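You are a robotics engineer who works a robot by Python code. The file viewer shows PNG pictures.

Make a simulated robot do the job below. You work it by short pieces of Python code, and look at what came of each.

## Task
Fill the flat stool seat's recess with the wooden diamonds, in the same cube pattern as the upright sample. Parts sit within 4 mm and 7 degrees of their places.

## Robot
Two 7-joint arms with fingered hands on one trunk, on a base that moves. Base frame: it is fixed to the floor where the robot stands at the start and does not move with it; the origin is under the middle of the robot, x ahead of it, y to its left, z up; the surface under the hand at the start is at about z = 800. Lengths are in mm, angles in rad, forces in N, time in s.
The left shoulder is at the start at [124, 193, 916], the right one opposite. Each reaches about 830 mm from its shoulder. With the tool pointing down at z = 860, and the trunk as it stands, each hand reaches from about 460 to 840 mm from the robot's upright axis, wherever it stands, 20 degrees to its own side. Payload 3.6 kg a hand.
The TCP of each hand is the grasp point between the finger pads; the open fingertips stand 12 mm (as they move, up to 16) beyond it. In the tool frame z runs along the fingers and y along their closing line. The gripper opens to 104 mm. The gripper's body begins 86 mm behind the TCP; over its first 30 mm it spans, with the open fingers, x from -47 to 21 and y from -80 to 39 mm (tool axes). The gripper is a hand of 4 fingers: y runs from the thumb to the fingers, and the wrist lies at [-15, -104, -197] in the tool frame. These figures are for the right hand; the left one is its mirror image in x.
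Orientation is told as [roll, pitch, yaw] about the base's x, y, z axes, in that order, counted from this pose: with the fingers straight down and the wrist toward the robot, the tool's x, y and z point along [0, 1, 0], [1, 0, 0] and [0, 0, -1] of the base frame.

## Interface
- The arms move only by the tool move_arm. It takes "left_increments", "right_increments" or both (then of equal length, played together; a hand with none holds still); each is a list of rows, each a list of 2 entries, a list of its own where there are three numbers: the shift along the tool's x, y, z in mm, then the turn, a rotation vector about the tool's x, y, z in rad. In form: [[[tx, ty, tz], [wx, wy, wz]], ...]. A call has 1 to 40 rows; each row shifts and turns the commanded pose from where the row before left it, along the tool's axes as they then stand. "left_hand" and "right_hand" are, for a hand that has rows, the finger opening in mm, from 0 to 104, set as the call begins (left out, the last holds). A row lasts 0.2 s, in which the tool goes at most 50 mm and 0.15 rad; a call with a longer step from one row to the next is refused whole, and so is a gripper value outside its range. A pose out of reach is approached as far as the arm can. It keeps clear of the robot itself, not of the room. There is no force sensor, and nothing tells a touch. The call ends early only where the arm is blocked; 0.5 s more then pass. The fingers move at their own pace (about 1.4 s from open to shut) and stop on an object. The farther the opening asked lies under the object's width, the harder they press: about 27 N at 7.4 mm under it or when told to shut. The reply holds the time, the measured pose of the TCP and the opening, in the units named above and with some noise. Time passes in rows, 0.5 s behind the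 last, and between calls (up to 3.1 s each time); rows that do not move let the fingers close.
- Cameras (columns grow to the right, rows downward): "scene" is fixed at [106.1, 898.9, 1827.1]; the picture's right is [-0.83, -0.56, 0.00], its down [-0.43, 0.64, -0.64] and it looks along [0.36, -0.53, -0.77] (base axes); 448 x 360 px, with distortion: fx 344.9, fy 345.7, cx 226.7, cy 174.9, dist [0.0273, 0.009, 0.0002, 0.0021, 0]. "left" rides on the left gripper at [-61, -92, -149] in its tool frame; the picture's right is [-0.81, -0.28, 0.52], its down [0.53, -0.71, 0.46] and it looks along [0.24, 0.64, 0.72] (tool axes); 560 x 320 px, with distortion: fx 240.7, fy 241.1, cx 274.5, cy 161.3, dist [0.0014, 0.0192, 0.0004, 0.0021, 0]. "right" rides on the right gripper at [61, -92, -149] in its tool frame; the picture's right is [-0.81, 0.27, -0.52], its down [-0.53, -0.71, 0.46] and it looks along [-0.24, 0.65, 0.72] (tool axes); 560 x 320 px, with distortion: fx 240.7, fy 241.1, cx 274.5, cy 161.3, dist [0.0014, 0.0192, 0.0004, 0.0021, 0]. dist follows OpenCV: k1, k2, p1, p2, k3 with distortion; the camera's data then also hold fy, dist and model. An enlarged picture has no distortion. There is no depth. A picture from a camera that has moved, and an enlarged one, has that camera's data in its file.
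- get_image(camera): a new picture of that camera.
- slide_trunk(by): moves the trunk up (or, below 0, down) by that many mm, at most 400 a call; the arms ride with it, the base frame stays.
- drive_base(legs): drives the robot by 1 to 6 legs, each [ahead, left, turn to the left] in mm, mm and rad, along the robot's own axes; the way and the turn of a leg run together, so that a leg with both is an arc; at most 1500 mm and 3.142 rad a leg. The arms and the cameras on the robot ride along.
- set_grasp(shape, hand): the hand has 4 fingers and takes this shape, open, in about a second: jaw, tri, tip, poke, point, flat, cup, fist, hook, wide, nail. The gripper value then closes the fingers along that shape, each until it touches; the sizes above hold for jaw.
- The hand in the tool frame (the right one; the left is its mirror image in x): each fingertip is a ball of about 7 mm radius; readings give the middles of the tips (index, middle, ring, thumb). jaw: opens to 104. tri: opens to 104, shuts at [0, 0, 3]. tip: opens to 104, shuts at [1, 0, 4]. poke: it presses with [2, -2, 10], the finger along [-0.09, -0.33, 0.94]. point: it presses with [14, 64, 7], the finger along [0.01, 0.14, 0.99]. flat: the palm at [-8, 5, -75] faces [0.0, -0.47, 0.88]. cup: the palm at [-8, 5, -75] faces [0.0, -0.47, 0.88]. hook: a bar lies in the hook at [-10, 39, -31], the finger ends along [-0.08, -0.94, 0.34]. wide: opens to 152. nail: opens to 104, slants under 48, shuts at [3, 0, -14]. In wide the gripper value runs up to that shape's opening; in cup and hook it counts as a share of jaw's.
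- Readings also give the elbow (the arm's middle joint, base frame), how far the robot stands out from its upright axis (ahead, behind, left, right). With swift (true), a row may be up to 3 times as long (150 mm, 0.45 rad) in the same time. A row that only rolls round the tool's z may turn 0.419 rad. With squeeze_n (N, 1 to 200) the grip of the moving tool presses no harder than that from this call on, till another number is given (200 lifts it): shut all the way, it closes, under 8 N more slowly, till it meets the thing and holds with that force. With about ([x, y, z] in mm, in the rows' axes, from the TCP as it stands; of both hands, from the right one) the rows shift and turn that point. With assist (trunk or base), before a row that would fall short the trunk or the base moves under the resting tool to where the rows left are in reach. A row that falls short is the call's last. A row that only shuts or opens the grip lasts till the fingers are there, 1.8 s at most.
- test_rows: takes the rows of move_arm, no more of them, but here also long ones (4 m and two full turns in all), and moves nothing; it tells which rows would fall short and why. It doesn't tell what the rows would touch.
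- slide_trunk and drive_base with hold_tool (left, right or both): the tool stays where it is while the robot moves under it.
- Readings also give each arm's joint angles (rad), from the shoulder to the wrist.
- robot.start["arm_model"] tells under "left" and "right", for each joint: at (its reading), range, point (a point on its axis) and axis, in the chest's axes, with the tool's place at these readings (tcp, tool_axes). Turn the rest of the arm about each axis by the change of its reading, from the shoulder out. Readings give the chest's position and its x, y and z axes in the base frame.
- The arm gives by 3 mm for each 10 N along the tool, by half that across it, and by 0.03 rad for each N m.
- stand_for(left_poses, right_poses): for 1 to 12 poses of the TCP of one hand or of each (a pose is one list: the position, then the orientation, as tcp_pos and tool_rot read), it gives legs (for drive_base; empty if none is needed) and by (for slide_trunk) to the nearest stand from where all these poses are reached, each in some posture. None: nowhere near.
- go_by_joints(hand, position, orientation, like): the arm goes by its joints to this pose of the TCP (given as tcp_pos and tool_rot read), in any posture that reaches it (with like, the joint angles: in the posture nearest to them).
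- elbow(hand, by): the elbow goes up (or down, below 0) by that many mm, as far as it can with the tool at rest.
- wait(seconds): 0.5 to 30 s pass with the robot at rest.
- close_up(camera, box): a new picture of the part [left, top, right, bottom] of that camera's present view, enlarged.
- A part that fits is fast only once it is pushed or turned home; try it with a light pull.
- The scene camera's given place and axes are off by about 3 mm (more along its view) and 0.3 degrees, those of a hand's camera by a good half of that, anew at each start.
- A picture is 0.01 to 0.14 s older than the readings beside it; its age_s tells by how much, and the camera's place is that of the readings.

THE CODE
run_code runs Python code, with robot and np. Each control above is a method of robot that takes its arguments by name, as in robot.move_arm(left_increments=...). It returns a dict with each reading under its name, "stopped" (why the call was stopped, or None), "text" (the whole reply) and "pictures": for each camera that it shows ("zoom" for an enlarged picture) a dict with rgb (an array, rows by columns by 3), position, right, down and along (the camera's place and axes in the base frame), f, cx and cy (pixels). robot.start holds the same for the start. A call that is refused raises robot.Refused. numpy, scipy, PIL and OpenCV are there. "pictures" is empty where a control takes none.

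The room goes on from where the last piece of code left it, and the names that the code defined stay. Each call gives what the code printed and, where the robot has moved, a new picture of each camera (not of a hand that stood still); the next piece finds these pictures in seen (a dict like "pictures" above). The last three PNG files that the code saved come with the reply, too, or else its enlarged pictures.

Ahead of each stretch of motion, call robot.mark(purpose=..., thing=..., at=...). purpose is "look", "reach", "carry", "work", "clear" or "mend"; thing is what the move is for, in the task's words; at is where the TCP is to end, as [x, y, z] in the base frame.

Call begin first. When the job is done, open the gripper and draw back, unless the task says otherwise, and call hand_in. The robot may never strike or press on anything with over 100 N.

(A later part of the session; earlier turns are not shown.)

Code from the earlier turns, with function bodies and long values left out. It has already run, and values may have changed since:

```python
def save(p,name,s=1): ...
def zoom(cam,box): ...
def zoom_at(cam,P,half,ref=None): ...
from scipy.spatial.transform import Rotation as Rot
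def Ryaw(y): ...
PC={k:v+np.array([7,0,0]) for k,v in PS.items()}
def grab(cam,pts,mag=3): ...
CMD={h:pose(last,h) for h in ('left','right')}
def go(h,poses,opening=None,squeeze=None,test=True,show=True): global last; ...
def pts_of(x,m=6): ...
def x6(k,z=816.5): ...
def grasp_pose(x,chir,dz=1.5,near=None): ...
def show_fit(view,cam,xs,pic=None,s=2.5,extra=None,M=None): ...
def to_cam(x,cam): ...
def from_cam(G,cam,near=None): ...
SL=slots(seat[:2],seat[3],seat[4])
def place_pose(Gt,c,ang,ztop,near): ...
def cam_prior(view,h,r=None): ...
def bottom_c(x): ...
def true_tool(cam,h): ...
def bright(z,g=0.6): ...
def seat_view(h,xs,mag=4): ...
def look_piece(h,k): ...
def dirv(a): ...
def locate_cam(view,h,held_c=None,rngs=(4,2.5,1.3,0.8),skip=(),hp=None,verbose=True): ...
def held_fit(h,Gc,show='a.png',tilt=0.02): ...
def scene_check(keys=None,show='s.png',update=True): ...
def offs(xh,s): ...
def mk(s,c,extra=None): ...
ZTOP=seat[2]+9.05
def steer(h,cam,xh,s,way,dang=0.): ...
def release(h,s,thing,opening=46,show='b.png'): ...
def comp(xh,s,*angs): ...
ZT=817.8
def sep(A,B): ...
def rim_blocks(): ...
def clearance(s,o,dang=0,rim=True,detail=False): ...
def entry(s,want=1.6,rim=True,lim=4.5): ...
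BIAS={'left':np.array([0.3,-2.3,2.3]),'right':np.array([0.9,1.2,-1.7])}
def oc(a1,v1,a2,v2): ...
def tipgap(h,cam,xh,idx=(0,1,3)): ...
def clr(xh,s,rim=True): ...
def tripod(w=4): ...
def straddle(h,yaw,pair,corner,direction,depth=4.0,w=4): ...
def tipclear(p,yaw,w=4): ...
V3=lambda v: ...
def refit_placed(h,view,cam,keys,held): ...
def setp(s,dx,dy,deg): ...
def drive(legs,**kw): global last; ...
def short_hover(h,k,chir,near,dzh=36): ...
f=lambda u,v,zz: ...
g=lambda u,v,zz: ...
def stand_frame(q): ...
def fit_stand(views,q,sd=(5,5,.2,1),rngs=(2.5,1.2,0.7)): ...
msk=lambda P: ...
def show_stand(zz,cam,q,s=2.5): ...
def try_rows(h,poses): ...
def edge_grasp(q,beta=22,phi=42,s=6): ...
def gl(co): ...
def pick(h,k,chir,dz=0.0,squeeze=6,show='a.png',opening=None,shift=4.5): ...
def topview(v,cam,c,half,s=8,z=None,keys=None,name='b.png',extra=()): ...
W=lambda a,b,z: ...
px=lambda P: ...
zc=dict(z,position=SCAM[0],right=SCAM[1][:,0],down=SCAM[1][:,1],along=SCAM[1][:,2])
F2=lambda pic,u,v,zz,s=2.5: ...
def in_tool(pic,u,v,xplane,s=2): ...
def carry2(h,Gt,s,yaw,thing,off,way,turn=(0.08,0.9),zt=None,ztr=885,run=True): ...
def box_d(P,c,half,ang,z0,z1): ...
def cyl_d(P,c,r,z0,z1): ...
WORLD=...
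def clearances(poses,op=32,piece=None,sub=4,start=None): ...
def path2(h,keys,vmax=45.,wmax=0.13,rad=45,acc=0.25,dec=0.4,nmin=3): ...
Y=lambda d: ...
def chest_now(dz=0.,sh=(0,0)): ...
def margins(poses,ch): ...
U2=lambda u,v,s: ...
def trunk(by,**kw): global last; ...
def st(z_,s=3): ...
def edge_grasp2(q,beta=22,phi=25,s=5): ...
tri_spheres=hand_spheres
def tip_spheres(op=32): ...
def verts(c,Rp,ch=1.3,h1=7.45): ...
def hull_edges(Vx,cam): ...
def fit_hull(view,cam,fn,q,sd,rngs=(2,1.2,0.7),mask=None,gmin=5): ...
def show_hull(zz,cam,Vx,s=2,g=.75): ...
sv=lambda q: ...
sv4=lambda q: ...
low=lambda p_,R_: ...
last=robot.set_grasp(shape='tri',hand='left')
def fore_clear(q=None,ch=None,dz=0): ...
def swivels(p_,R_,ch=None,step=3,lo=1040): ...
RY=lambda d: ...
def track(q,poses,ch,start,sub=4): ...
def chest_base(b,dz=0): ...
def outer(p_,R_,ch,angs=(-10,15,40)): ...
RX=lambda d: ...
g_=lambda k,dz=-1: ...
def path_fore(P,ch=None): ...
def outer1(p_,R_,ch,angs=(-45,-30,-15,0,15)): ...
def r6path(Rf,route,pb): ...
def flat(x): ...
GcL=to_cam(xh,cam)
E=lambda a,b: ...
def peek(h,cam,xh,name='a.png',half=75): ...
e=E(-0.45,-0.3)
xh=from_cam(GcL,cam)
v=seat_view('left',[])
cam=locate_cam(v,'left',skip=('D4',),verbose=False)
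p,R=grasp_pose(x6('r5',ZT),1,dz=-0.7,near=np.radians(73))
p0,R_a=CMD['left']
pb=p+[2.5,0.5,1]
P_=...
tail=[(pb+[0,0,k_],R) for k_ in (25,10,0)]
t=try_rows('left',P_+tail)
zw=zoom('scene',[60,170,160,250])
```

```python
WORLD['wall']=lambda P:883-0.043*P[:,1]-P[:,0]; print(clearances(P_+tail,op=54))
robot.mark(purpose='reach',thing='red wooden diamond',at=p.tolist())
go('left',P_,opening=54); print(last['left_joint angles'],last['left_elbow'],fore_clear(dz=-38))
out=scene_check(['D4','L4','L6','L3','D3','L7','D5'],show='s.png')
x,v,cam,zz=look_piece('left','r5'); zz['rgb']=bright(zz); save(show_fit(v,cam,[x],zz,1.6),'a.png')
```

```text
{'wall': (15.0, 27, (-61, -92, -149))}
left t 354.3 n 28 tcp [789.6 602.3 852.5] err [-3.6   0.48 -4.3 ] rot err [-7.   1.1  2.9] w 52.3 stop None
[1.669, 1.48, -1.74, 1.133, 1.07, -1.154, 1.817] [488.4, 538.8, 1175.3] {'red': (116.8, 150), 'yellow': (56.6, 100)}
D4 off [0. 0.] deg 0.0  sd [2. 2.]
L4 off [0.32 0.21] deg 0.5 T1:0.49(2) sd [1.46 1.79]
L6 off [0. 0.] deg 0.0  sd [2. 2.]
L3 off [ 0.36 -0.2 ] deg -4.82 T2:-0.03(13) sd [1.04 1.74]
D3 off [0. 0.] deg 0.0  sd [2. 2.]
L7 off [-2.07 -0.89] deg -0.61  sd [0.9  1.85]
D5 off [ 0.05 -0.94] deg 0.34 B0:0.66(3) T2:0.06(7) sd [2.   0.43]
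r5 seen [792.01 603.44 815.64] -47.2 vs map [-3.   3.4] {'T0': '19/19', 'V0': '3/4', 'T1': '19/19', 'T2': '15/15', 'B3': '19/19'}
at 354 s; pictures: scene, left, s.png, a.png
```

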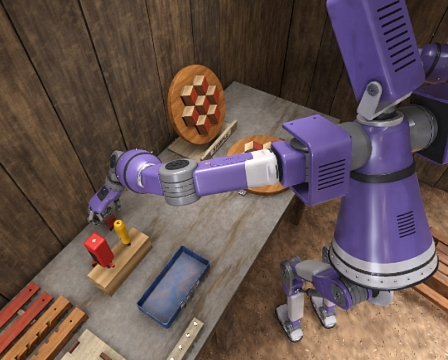

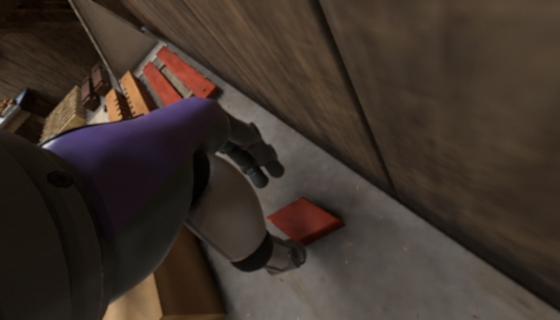

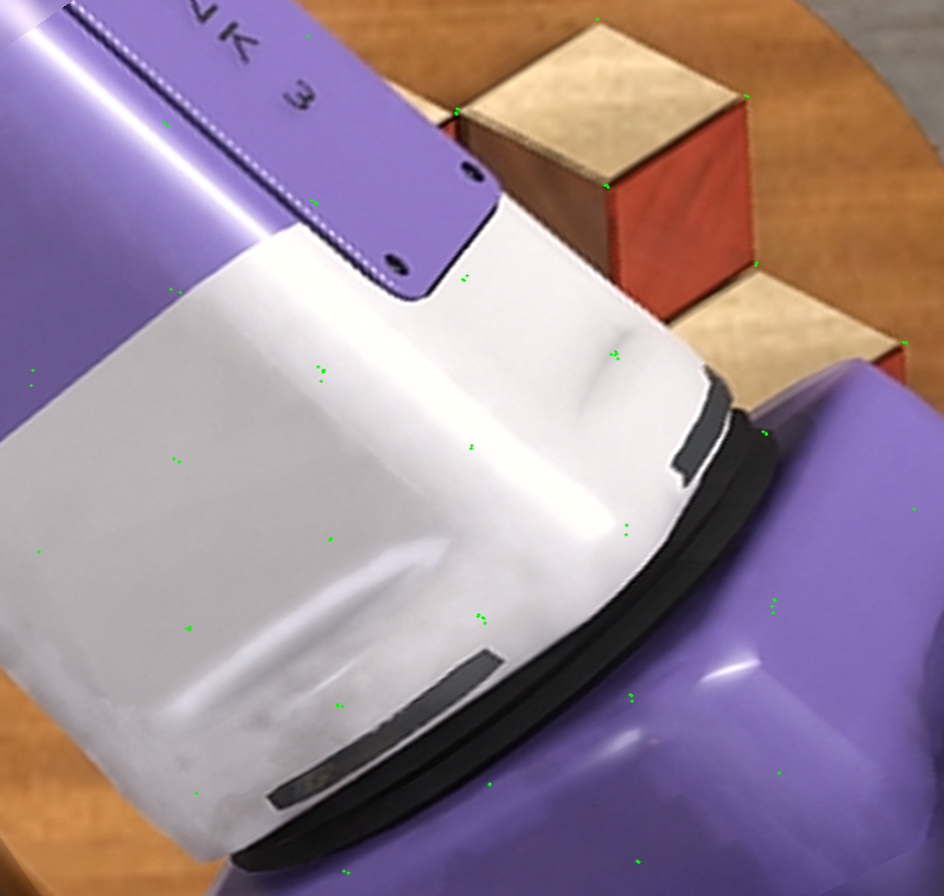

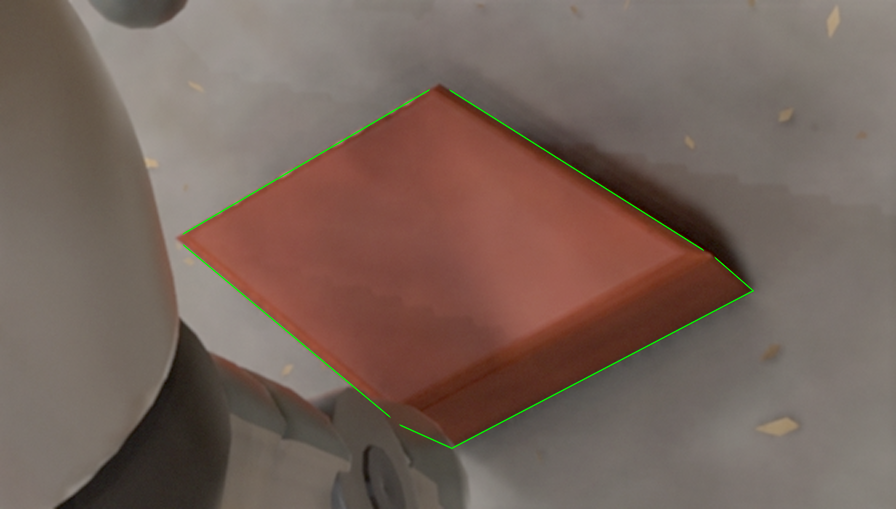

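```python
for k_,a_ in {'D4':(-0.1,-0.4,0),'L4':(0.11,-1.49,0.55),'L6':(-0.15,-1.22,-0.4),'L3':(-0.5,0.62,0.3),'D3':(-0.6,-0.7,-0.3),'L7':(-0.75,-0.55,0.3),'D5':(0.86,-0.49,-0.3)}.items(): setp(k_,*a_)
PC['r5']=np.array([x[0],x[1],x[3]])
GtL,GcL=pick('left','r5',1,dz=-0.8,shift=4.5); print(last['left_joint angles'],fore_clear())
e=entry('R3',2.0,rim=False,lim=3); BIAS['left']=np.array([-1.5,-1.5,3.0]); p0,R_a=CMD['left']
pD,RD=place_pose(GtL,SL['R3'][:2]+e,SL['R3'][2],ZTOP+22.5,np.radians(-88)); pD=pD-BIAS['left']
P_=path2('left',[(p0+[-2,0,60],R_a),([735,440,880],Y(42)),([600,290,880],Y(-28)),([pD[0],pD[1],878],RD),(pD,RD)],rad=45,acc=0.2,dec=0.28,wmax=0.14); tail=[(pD-[0,0,k_],RD) for k_ in (5,12)]
print(len(P_),clearances(P_,piece=GtL),path_fore(P_+tail)); t=try_rows('left',P_+tail); print(t[:200])
```

```text
r5 seen [792.02 603.37 815.75] -47.21 vs map [ 0.  -0.1] {'T0': '19/19', 'V0': '3/4', 'T1': '19/19', 'T2': '15/15', 'B3': '19/19'}
left t 355.4 n 4 tcp [787.9 604.4 815. ] err [-2.13 -1.08 -4.62] rot err [-7.   1.1  9.1] w 52.3 stop None
left t 357.1 n 1 tcp [787.9 604.4 815.4] err [-2.13 -1.08 -4.22] rot err [-7.   1.1  9.1] w 32.7 stop None
[[-8.0, 23.6, 3.2], [8.6, 21.3, 4.1], [25.6, -7.5, -60.3], [0.0, -23.6, 3.1]]
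held [792.74 604.37 816.74] -45.16 {'T0': '19/19', 'V0': '4/4', 'T1': '12/12', 'B3': '15/15'} in tool [-5.01  1.45 -1.31]
[1.576, 1.422, -1.772, 1.061, 1.105, -1.051, 1.861] {'yellow': (63.4, 100)}
entry [ 0.5 -0.5] {'D6': 0.28, 'L3': 0.17, 'D3': 0.26, 'L6': 1.18, 'D1': 1.37, 'L4': 1.66, 'R1': 0.21, 'D4': 0.33}
29 {'wall': (18.8, 0, (-61, -92, -149))} ([68.8, 75.8, 89.2, 102.0, 113.6, 120, 120, 113.5, 116.0, 120, 120, 120, 120, 120, 120, 120, 120, 120, 120, 120, 120, 120, 120, 120, 120, 120, 120, 120, 120, 120, 120], array([ 509.,  509., 1150.]), array([ 1.52,  1.33, -1.69,  2.3 ,  0.92, -0.58,  0.22]))
every row is in reach
left fingertips at the last pose, as now bent (base frame): [[481.0, 113.0, 838.0], [497.0, 114.0, 838.0], [513.0, 144.0, 901.0], [488.0, 160.0, 838.0]]
at 357 s; pictures: scene, left, a.png
```

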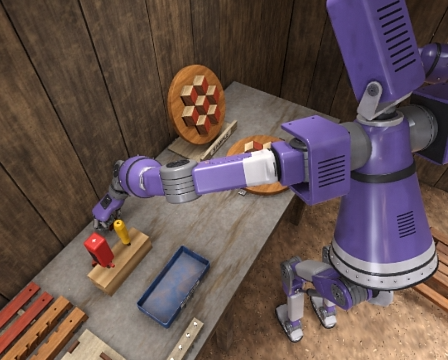

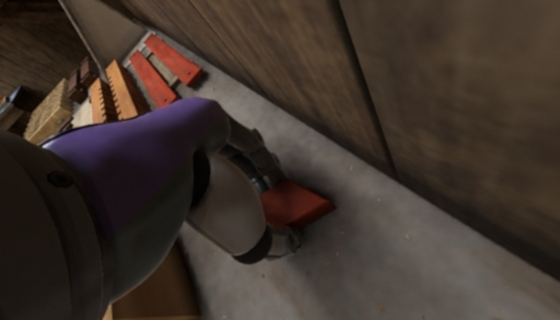

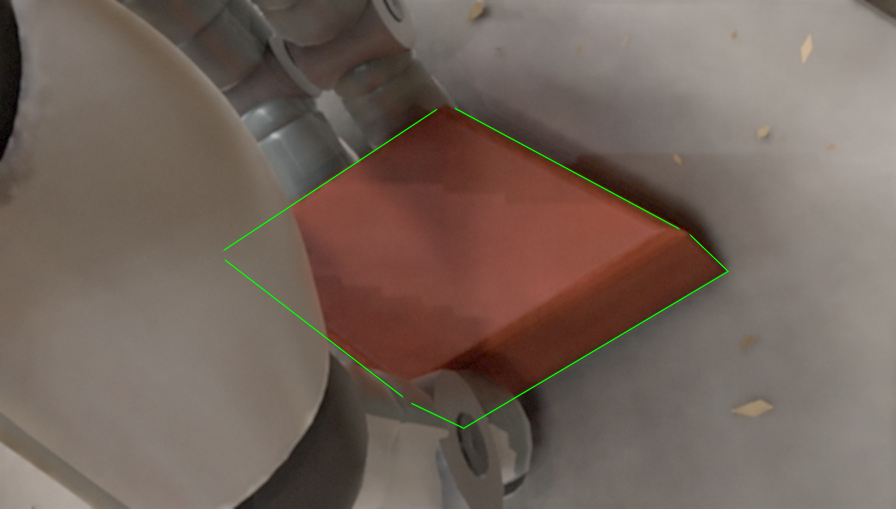

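```python
robot.mark(purpose='carry',thing='red wooden diamond',at=[SL['R3'][0],SL['R3'][1],ZTOP+13])
go('left',P_); print(last['left_fingertips'],last['left_joint angles'])
if last['left_width']>25:
    xh,vp,cam=held_fit('left',GcL); comp(xh,'R3',30,90); refit_placed('left',vp,cam,['L6','D3','L3','D4','L4'],[xh]); clr(xh,'R3',False)
    topview(vp,cam,[490,125],(60,65),s=8)
```

```text
left t 363.3 n 29 tcp [489.5 135.8 854.3] err [-0.82 -1.28  1.52] rot err [-9.   1.8  4. ] w 32.3 stop None
[[-8.2, 22.4, 2.7], [7.8, 21.4, 3.6], [24.6, -4.1, -66.6], [0.0, -23.6, 3.1]] [1.524, 1.353, -1.662, 2.332, 0.948, -0.602, 0.22]
cam corr [0.04 0.1  1.6 ] [-0.1  2.9 -0.5] sd [0.1  0.12 0.13] n 356 inl 340
   T7:-0.1 | R7.T2:-0.1 R7.T3:0.1 R5.T2:-0.0 R5.T3:-0.0 D7.T2:0.2 D7.T3:0.0 R6.T2:-0.1 R6.T3:-0.0 D6.T2:-0.1 D6.T3:-0.1 L3.T3:-0.1 D3.T2:0.2 D3.T3:-0.1 D5.B0:0.1 D5.B1:0.5 D5.T2:-0.0 L6.T1:-0.0 L6.T2:-0.3 L7.T1:0.2 L7.T2:-0.0 L7.B3:0.1 D1.T3:0.0 L1.T2:0.0 L1.T3:0.1 D4.T2:-0.5
held [484.49 135.7  856.65] 151.7 slip [0.38 0.34 0.24] [-1.1  -0.2   0.69] {'T0': '19/19', 'V0': '4/4', 'T1': '12/12', 'B3': '15/15'} sd [0.06 0.17 0.32]
along {30: 1.21, 90: 0.8} deg -0.94 top over tops 22.06 tilt [-1.1  0.9]
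L6 off [-1.03  0.13] deg -0.04 {'T1': '19/19', 'T2': '19/19'} sd [0.08 0.09]
D3 off [-0.16 -0.87] deg -0.37 {'T2': '15/16', 'V2': '2/2'} sd [0.17 0.09]
L3 off [-0.8   0.93] deg 0.46 {'V0': '2/2', 'T3': '15/16'} sd [0.15 0.19]
D4 off [-0.15  0.87] deg -0.34 {'T2': '9/10'} sd [0.6  0.21]
L4 off [ 0.11 -1.49] deg 0.55 {} sd [0.6 0.6]
clear {'D6': 1.64, 'L3': -1.17, 'D3': -1.52, 'L6': 2.31, 'D1': 0.82, 'L4': 2.48, 'R1': 1.02, 'D4': 0.07}
at 363 s; pictures: scene, left, a.png, b.png
```

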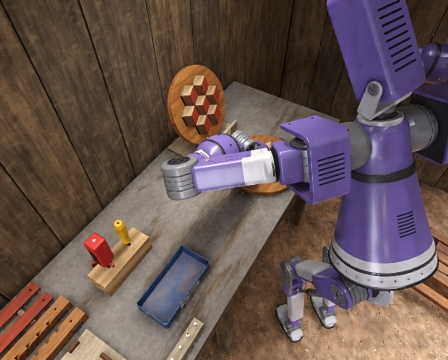

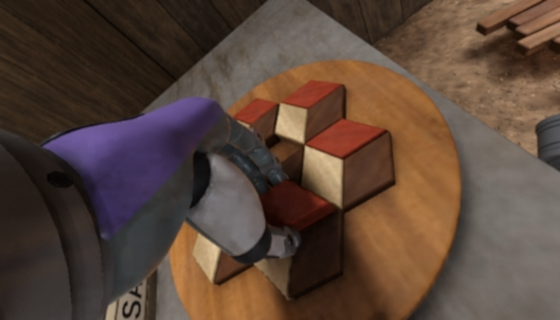

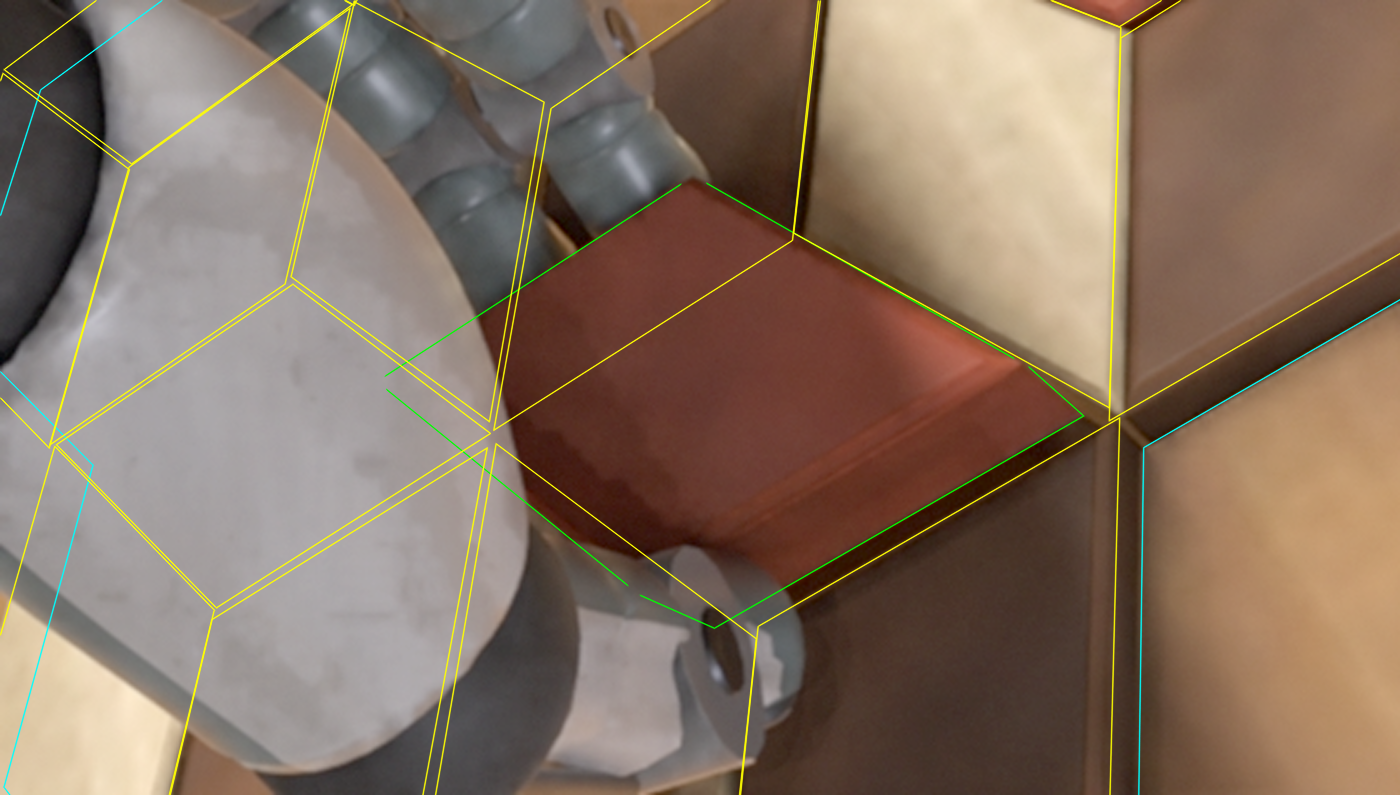

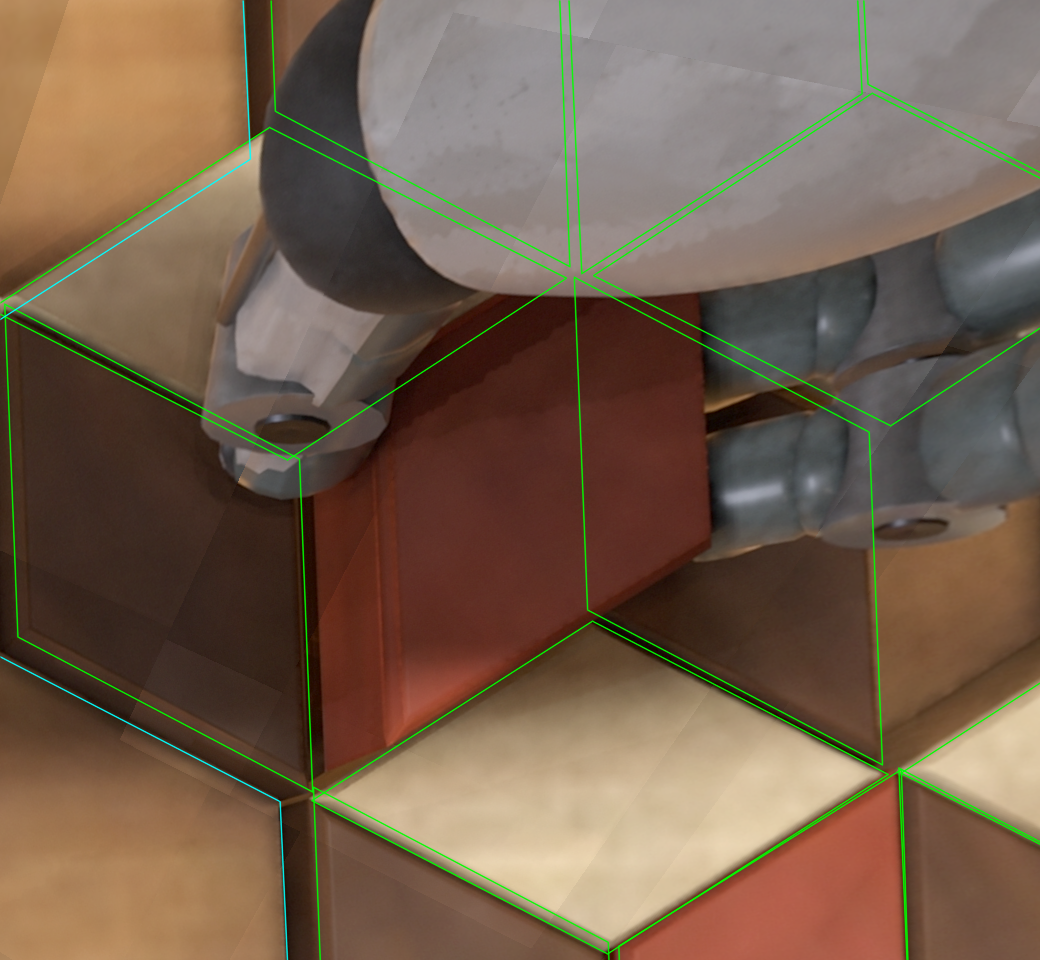

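```python
GcL=to_cam(xh,cam); E=lambda a,b:oc(30,a,90,b); da=np.radians(-0.1)
steer('left',cam,flat(xh),'R3',[(E(-0.5,0),20),(E(-0.5,0),17.8),(E(-0.5,0),16.8)],dang=da)
def where(s,*angs,tops=True):
    v=seat_view('left',[]); cam=locate_cam(v,'left',held_c=GcL,verbose=False,skip=SK); x=from_cam(GcL,cam); comp(flat(x),s,*angs); return x,v,cam
SK=('D3','D4','L3')
xh,vp,cam=held_fit('left',GcL,tilt=0.01); comp(flat(xh),'R3',30,90); clr(flat(xh),'R3',False)
```

```text
left t 364.2 n 3 tcp [487.4 135.4 849.1] err [-1.29 -0.73  1.58] rot err [-8.1  1.7  3.3] w 32.3 stop None
cam corr [-0.15 -0.71  1.55] [-0.2  2.  -4.2] sd [0.1  0.09 0.11] n 356 inl 352
   T4:0.0 T7:-0.1 | R7.T2:-0.1 R7.T3:0.0 R5.T2:-0.0 R5.T3:-0.0 D7.T2:0.2 D7.T3:-0.1 R6.T2:-0.1 R6.T3:-0.0 D6.T2:-0.1 L3.T3:-0.1 D3.T2:0.1 D5.B0:0.1 D5.B1:0.6 D5.T2:0.0 L6.T1:0.0 L6.T2:-0.0 L7.T1:0.1 L7.T2:-0.0 L7.B3:0.1 D1.T3:-0.0 L1.T2:0.1 L1.T3:0.1 D4.T2:-0.0
held [482.44 133.69 851.7 ] 152.16 slip [-0.03  0.12  0.2 ] [-0.13 -0.04  0.23] {'T0': '19/19', 'V0': '4/4', 'T1': '12/12', 'B3': '15/15'} sd [0.06 0.16 0.28]
along {30: -1.43, 90: -0.98} deg -0.48 top over tops 17.11 tilt [-0.6  0.5]
clear {'D6': -0.84, 'L3': 1.57, 'D3': 0.53, 'L6': -0.25, 'D1': 3.21, 'L4': 1.62, 'R1': 1.69, 'D4': -1.48}
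at 364 s; pictures: scene, left, a.png
```

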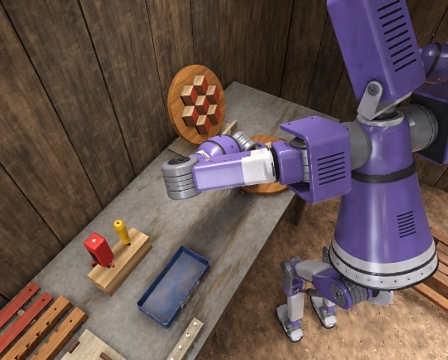

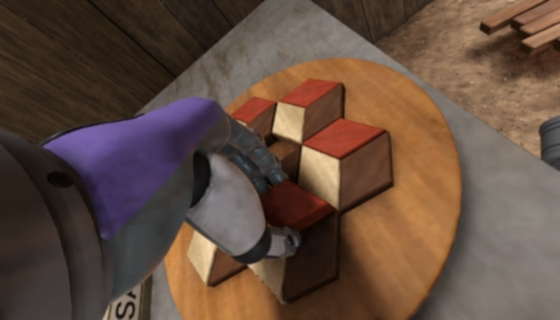

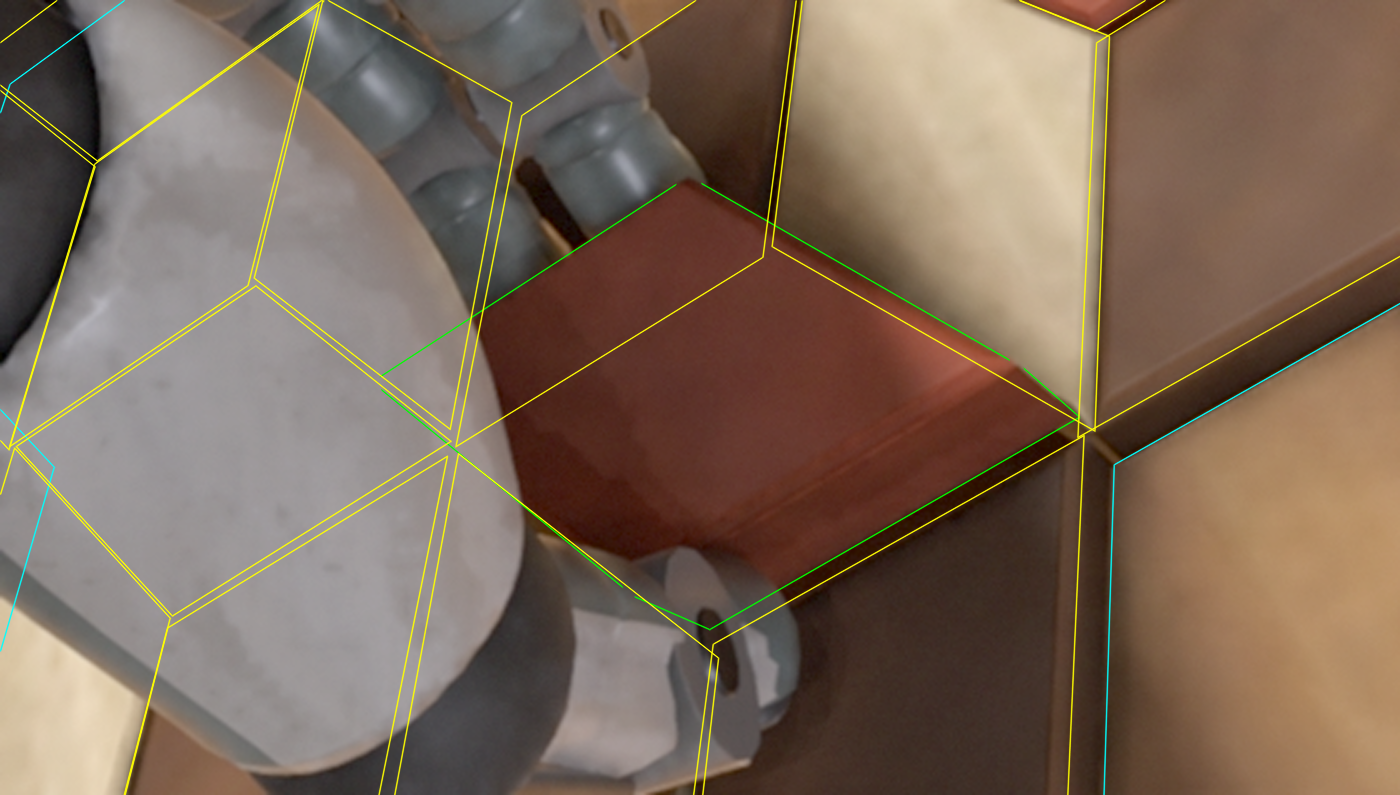

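```python
GcL=to_cam(xh,cam)
steer('left',cam,flat(xh),'R3',[(E(-0.6,-0.1),16.6),(E(-0.5,0.2),15.7),(E(-0.5,0.8),15.2),(E(-0.5,1.0),14.8)],dang=da)
xh,vp,cam=where('R3',30,90); setp('D3',-0.6,0.1,-0.2); refit_placed('left',vp,cam,['D3','D4','L6'],[xh]); clr(flat(xh),'R3',False); print(last['left_fingertips']); peek('left',cam,xh,half=85)
```

```text
left t 365.1 n 4 tcp [487.3 137.6 847.1] err [-1.23 -0.54  1.89] rot err [-8.1  2.7  4.6] w 32.5 stop None
cam corr [ 0.38 -0.78  0.95] [-0.2  0.7 -3. ] sd [0.11 0.11 0.13] n 322 inl 318
along {30: 0.1, 90: 0.83} deg 0.08 top over tops 15.23 tilt [-0.6  0.5]
D3 off [-1.07 -0.52] deg -0.5 {'V2': '2/2', 'T3': '7/7'} sd [0.12 0.35]
D4 off [-0.15  0.89] deg -0.28 {'T2': '8/9'} sd [0.6  0.22]
L6 off [-1.12  0.11] deg 0.05 {'T1': '17/17', 'T2': '19/19'} sd [0.07 0.09]
clear {'D6': -0.01, 'L3': 0.12, 'D3': -0.94, 'L6': 1.43, 'D1': 1.53, 'L4': 3.06, 'R1': 1.6, 'D4': 0.33}
[[-8.2, 22.4, 2.7], [8.6, 22.7, 4.3], [24.6, -4.1, -66.6], [0.0, -23.6, 3.1]]
at 365 s; pictures: scene, a.png
```

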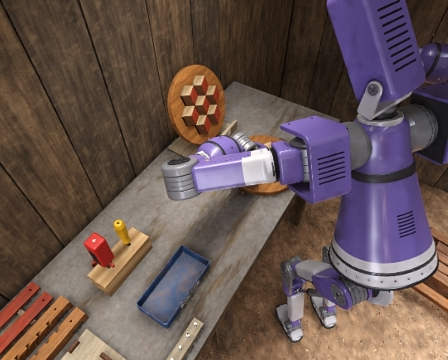

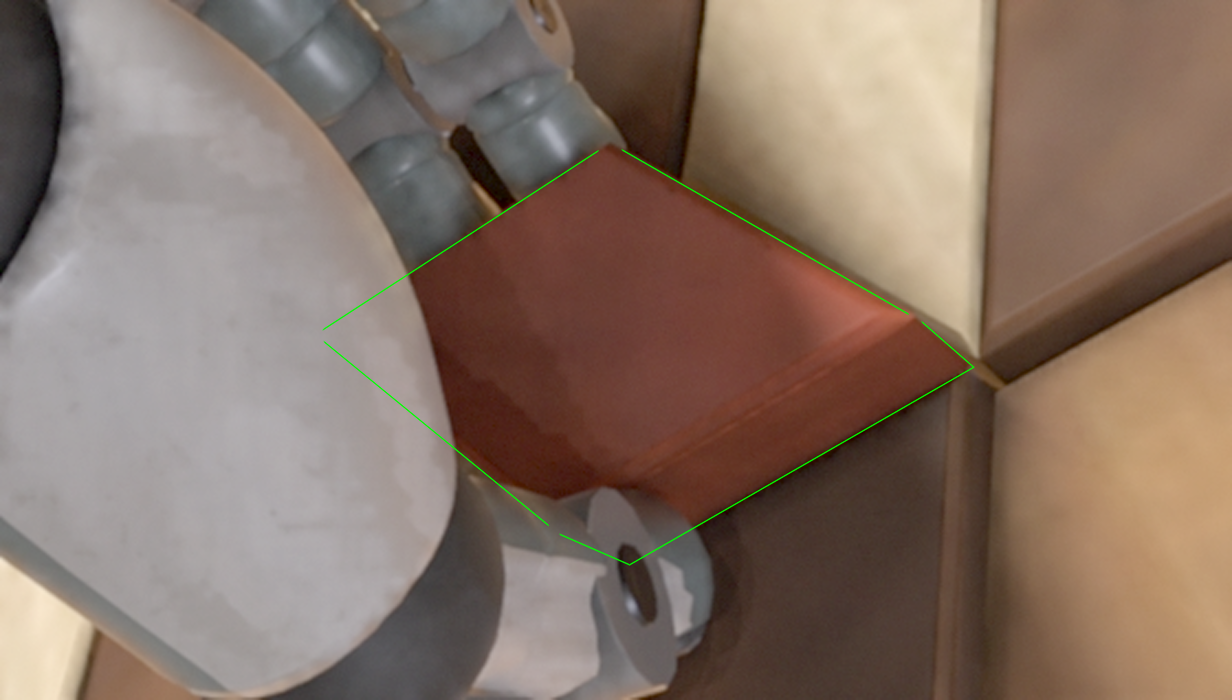

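```python
setp('D3',-0.8,0.15,-0.3)
steer('left',cam,flat(xh),'R3',[(E(-0.3,0.6),14.7),(E(-0.5,0.0),14.5),(E(-0.5,-0.4),14.4)],dang=da)
xh,vp,cam=where('R3',30,90); refit_placed('left',vp,cam,['D4','D3'],[xh]); clr(flat(xh),'R3',False); print(last['left_fingertips']); peek('left',cam,xh,half=85)
```

```text
left t 366.0 n 3 tcp [486.1 135.9 846.6] err [-2.5  -1.    2.22] rot err [-6.2  4.8  7.7] w 32.8 stop None
cam corr [0.81 0.71 0.65] [-1.4 -0.7 -2.2] sd [0.11 0.15 0.15] n 311 inl 306
along {30: -1.1, 90: 0.31} deg 0.08 top over tops 14.02 tilt [-0.6  0.5]
D4 off [-0.15  0.84] deg -0.2 {'T2': '7/8'} sd [0.6  0.23]
D3 off [-0.61  0.22] deg -0.26 {'V2': '2/2'} sd [0.28 0.57]
clear {'D6': -1.22, 'L3': 1.33, 'D3': 0.34, 'L6': 0.22, 'D1': 2.57, 'L4': 2.57, 'R1': 1.09, 'D4': -0.13}
[[-8.2, 22.4, 2.7], [9.2, 21.7, 4.2], [24.6, -4.1, -66.6], [0.0, -23.6, 3.1]]
at 366 s; pictures: scene, a.png
```

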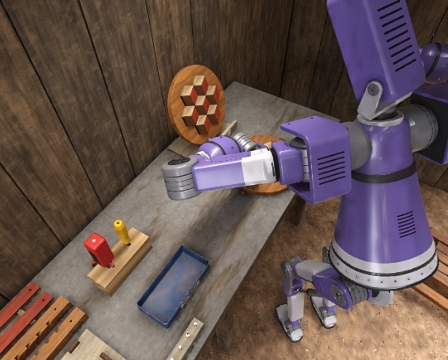

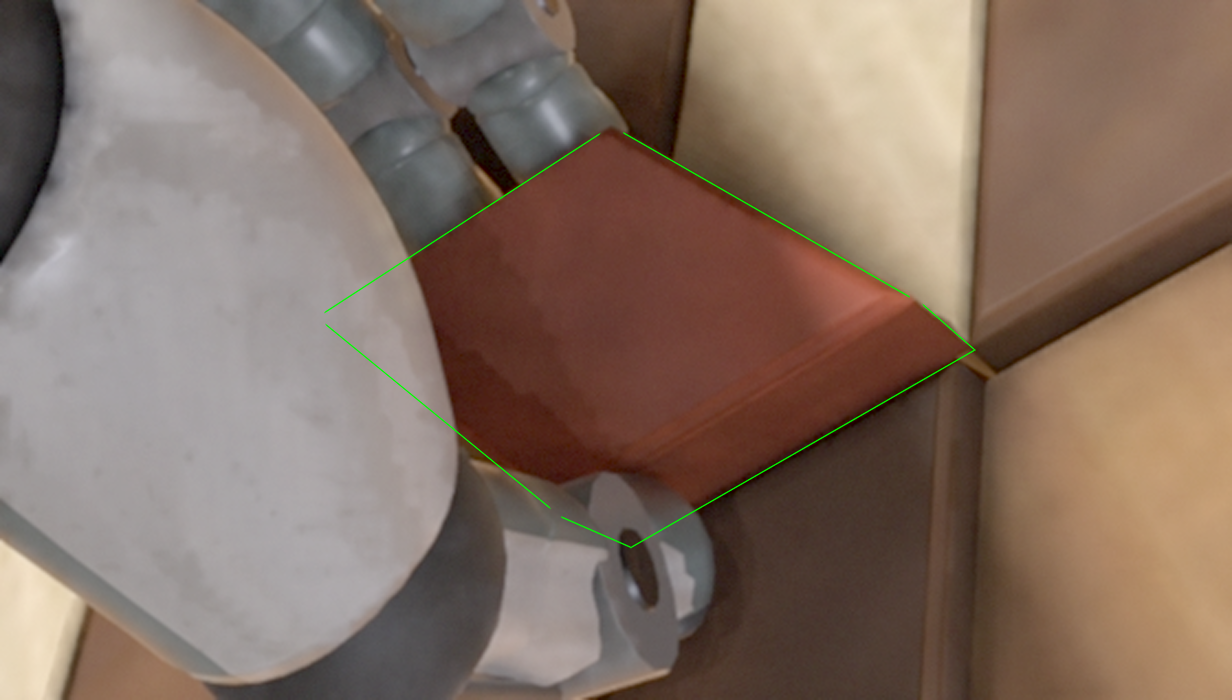

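```python
steer('left',cam,flat(xh),'R3',[(E(-0.5,-0.1),14.4),(E(-0.1,-0.4),14.4)],dang=da)
xh,vp,cam=where('R3',30,90,150); refit_placed('left',vp,cam,['D4'],[xh]); print(clearance('R3',bottom_c(flat(xh))[:2]-SL['R3'][:2],xh[3]-np.pi-SL['R3'][2],detail=True)); print(last['left_fingertips']); peek('left',cam,xh,half=85)
```

```text
left t 366.6 n 2 tcp [486.8 134.5 846.8] err [-3.41 -1.75  2.04] rot err [-6.2  5.8  3.9] w 31.1 stop None
cam corr [0.47 1.01 0.95] [-0.1 -0.3 -4.5] sd [0.12 0.15 0.15] n 307 inl 305
along {30: -0.48, 90: 0.21, 150: 0.69} deg -0.41 top over tops 14.18 tilt [-0.5  0.5]
D4 off [-0.15  0.89] deg -0.13 {'T2': '8/9'} sd [0.6  0.22]
{'D6': -0.33, 'L3': 0.62, 'D3': 0.42, 'L6': 0.78, 'D1': 2.22, 'L4': 2.16, 'R1': 0.72, 'D4': -0.38, 'rim': -0.14}
[[-8.6, 23.2, 3.0], [9.2, 21.7, 4.2], [24.6, -4.1, -66.6], [0.0, -23.6, 3.1]]
at 367 s; pictures: scene, a.png
```

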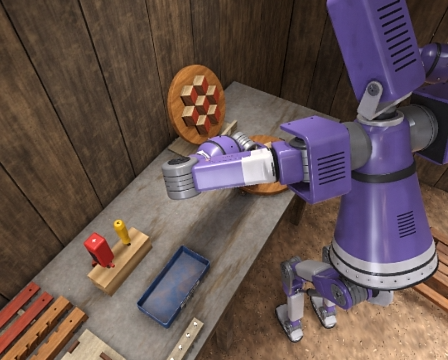

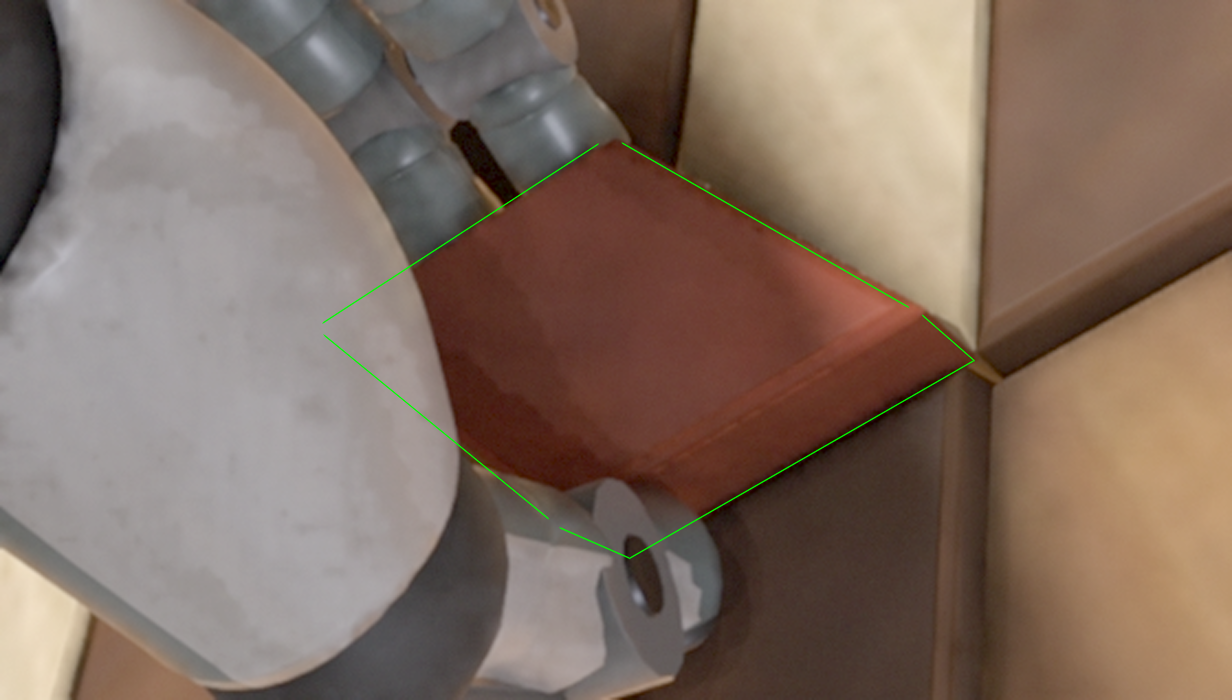

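```python
steer('left',cam,flat(xh),'R3',[(E(-0.4,0.0),14.9),(E(-0.2,-0.3),14.8)],dang=np.radians(-0.3))
xh,vp,cam=held_fit('left',GcL,tilt=0.012); comp(flat(xh),'R3',30,90,150); refit_placed('left',vp,cam,['D4'],[xh]); clr(flat(xh),'R3'); print(last['left_fingertips'])
```

```text
left t 367.2 n 2 tcp [488.2 134.4 845.7] err [-2.64 -1.38  0.32] rot err [-6.2  4.8  2. ] w 31.0 stop None
cam corr [0.01 0.16 1.24] [ 0.5  0.7 -4.6] sd [0.1  0.12 0.12] n 353 inl 339
   T7:-0.1 | R7.T2:-0.1 R7.T3:0.0 R5.T2:-0.0 R5.T3:-0.0 D7.T2:0.2 D7.T3:-0.1 R6.T2:-0.1 R6.T3:-0.0 D6.T2:-0.0 L3.T3:-0.1 D3.T2:-0.3 D3.T3:0.3 D5.B0:0.1 D5.B1:0.5 D5.T2:-0.0 L6.T1:0.0 L6.T2:0.0 L7.T1:0.1 L7.T2:-0.0 L7.B3:0.1 D1.T3:-0.0 L1.T2:0.1 L1.T3:0.1 D4.T2:0.5
held [483.46 133.52 848.38] 152.92 slip [-0.13 -0.64 -0.63] [0.73 0.92 0.25] {'T0': '16/19', 'V0': '4/4', 'T1': '6/12', 'B3': '14/15'} sd [0.07 0.18 0.33]
along {30: -0.62, 90: -1.05, 150: -0.43} deg 0.28 top over tops 13.79 tilt [-0.1  0.7]
D4 off [-0.12  0.33] deg 0.13 {'T2': '8/9'} sd [0.6  0.22]
clear {'D6': 0.04, 'L3': 0.89, 'D3': 1.66, 'L6': 0.6, 'D1': 1.98, 'L4': 1.29, 'R1': 0.45, 'D4': -0.94, 'rim': 1.49}
[[-8.6, 23.2, 3.0], [9.2, 21.7, 4.2], [24.6, -4.1, -66.6], [0.0, -23.6, 3.1]]
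at 367 s; pictures: scene, a.png
```

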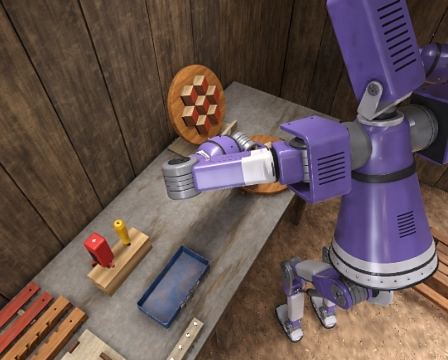

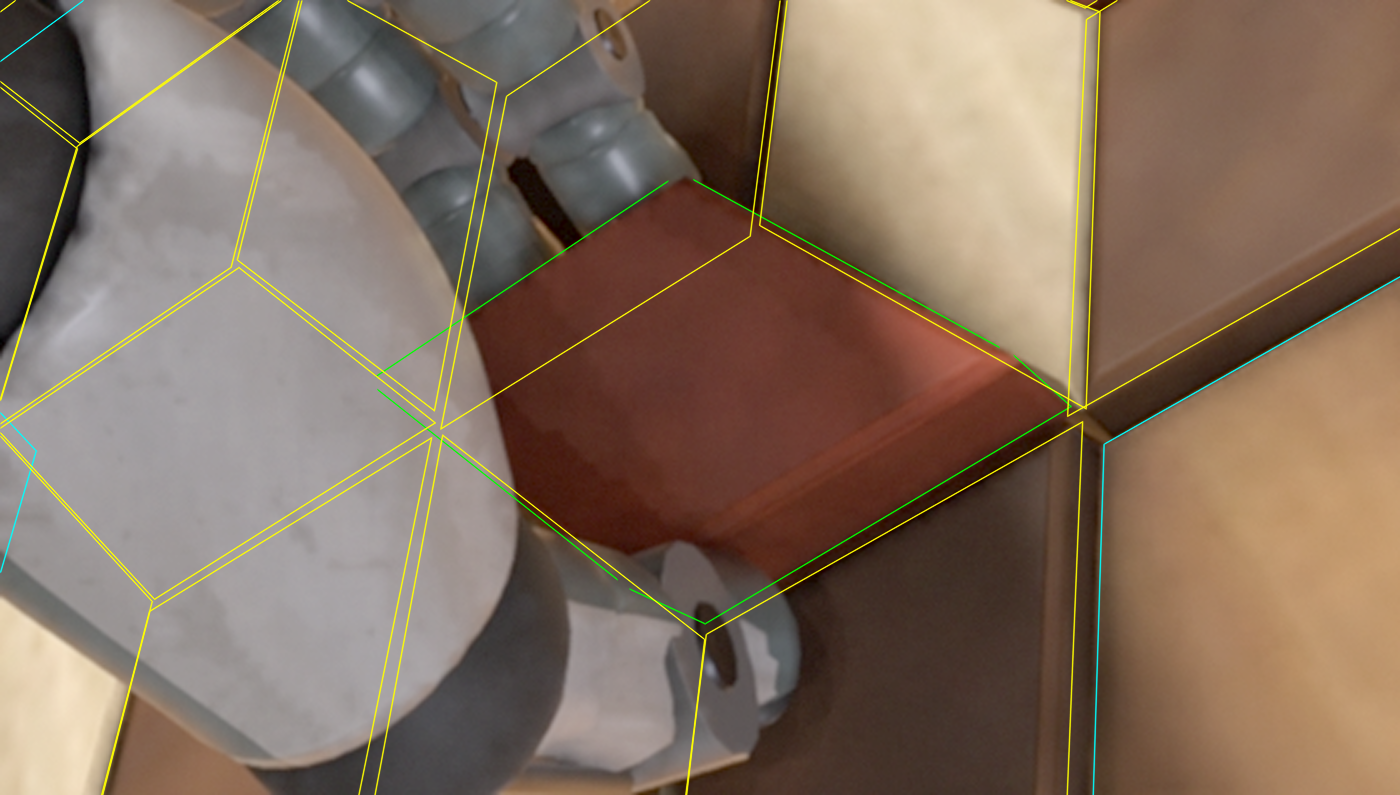

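```python
p0,R_a=CMD['left']
go('left',[(p0+np.r_[dirv(110)*0.45,0.0],R_a)],opening=0,squeeze=1)
release('left','R3','red wooden diamond',opening=42)
```

```text
left t 367.9 n 1 tcp [488.5 134.2 845.7] err [-2.17 -2.    0.32] rot err [-6.2  4.8  1. ] w 31.6 stop None
left t 369.0 n 1 tcp [488.4 134.3 845.7] err [-2.27 -1.9   0.32] rot err [-6.2  4.8  1. ] w 40.3 stop None
at 369 s; pictures: scene, left, b.png
```

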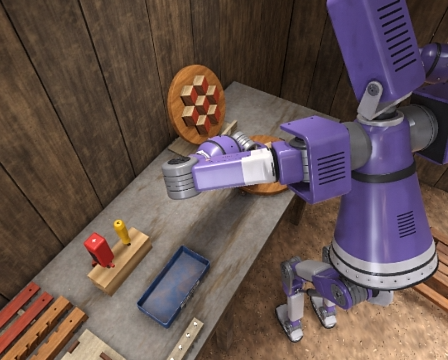

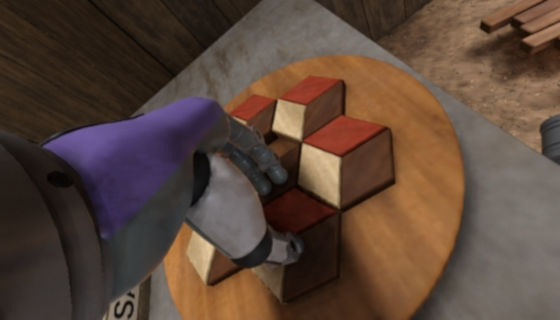

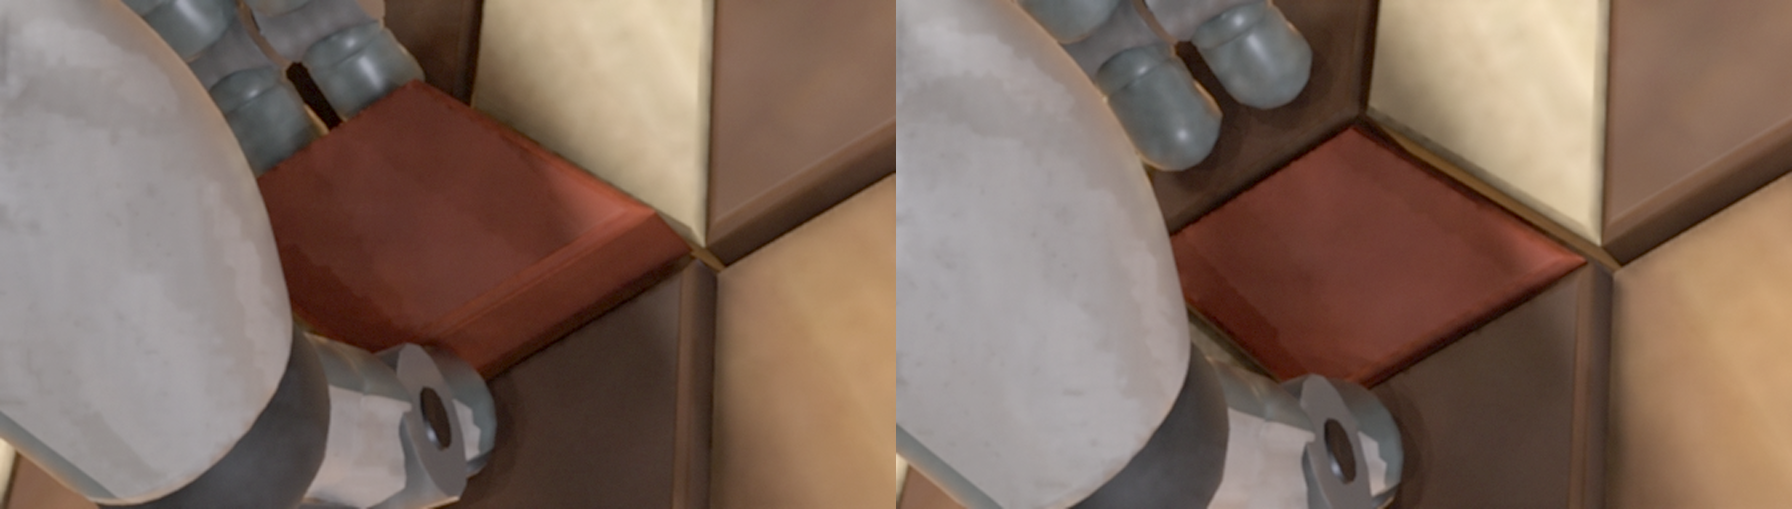

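```python
setp('R3',0.3,-0.2,0)
def lean_grasp(x,ro=50,sk=1.5,depth=6.3):
    R_=Ryaw(x[3]+np.radians(120+sk))@RY(ro); return np.array([x[0],x[1],x[2]-depth])-R_@np.array([-0.3,-1.2,3.5]),R_
pg,Rg=lean_grasp(x6('r7',ZT)); ph_=pg-Rg[:,2]*36+[0,0,22]; p0,R_a=CMD['left']; print(pg,ph_)
P_=path2('left',[(p0+[0,0,50],R_a),([600,300,905],Y(-30)),([745,490,905],Y(25)@RY(32)),([760,630,895],Rg),(ph_+[2.5,0,3],Rg)],rad=45,acc=0.2,dec=0.3,wmax=0.145); tail=[(pg+(ph_-pg)*f_,Rg) for f_ in (.6,.3,0)]
hand_spheres=tri_spheres; print(len(P_),clearances(P_,op=60),'open at hover',clearances([(ph_,Rg)],op=104,start=(ph_,Rg)))
hand_spheres=tip_spheres; print(clearances(tail,op=52,start=(ph_,Rg)),path_fore(P_+tail)); t=try_rows('left',P_+tail); print(t[:250])
```

```text
[728.239 711.911 813.98 ] [746.346 691.111 859.12 ]
27 {'block': (30.7, 26, (0, -40, 3)), 'wall': (19.8, 22, (-9, 28, -88))} open at hover {'block': (11.0, 0, (0, -62, 3)), 'yellow': (30.4, 0, (0, -62, 3)), 'wall': (27.3, 0, (-9, 28, -88))}
{'block': (14.3, 2, (0, -36, 3)), 'wall': (29.1, 0, (-9, 28, -88))} ([120, 120, 120, 120, 120, 120, 120, 120, 120, 120, 120, 120, 120, 120, 118.0, 100.3, 84.9, 78.3, 87.9, 108.1, 120, 112.4, 100.1, 86.3, 75.0, 67.4, 63.9, 52.2, 45.6, 40.3], array([ 509.,  496., 1119.]), array([ 1.33,  1.25, -1.72,  0.73,  0.9 , -1.16,  1.02]))
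every row is in reach
left fingertips at the last pose, as now bent (base frame): [[747.0, 728.0, 800.0], [739.0, 735.0, 813.0], [741.0, 685.0, 868.0], [701.0, 694.0, 807.0]]
at 369 s; pictures: scene
```

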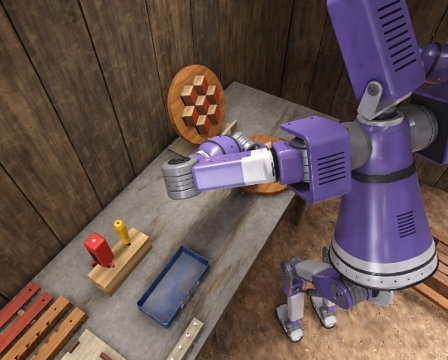

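```python
P_=path2('left',[(p0+[0,0,50],R_a),([600,300,905],Y(-30)),([740,490,905],Y(25)@RY(32)),([755,630,895],Rg),(ph_+[6,2,4],Rg)],rad=45,acc=0.2,dec=0.3,wmax=0.145)
robot.mark(purpose='reach',thing='red wooden diamond behind the block',at=pg.tolist())
go('left',P_,opening=60); print(last['left_joint angles'],last['left_elbow'],fore_clear())
x0=x6('r7',ZT); v=grab('left',pts_of(x0,10),6); cam=cam_prior(v,'left'); pt,Rt=true_tool(cam,'left')
fv=lambda q:verts(np.array([q[0],q[1],q[2]-9]),Rot.from_euler('z',q[3]).as_matrix(),1.5,7.5)
zz=zoom_at('left',x0[:3]-[0,0,8],90,v.pics[-1]); pz=dict(zz,position=cam[0],right=cam[1][:,0],down=cam[1][:,1],along=cam[1][:,2])
save(show_hull(zz,cam,fv(x0[:4]-[0,0,1.8,0]),2,.6),'a.png')
print(clearances([(pt,Rt)],op=104,start=(pt,Rt)))
```

```text
left t 374.8 n 27 tcp [747.8 691.9 858. ] err [-4.55 -1.21 -5.12] rot err [-11.6   3.2   1.7] w 59.7 stop None
[1.435, 1.3, -1.628, 0.817, 0.82, -1.286, 0.935] [511.1, 504.0, 1139.0] {'yellow': (60.9, 100)}
{'block': (13.0, 0, (0, -62, 3)), 'yellow': (32.5, 0, (0, -62, 3)), 'wall': (25.2, 0, (-9, 28, -88))}
at 375 s; pictures: scene, left, a.png
```

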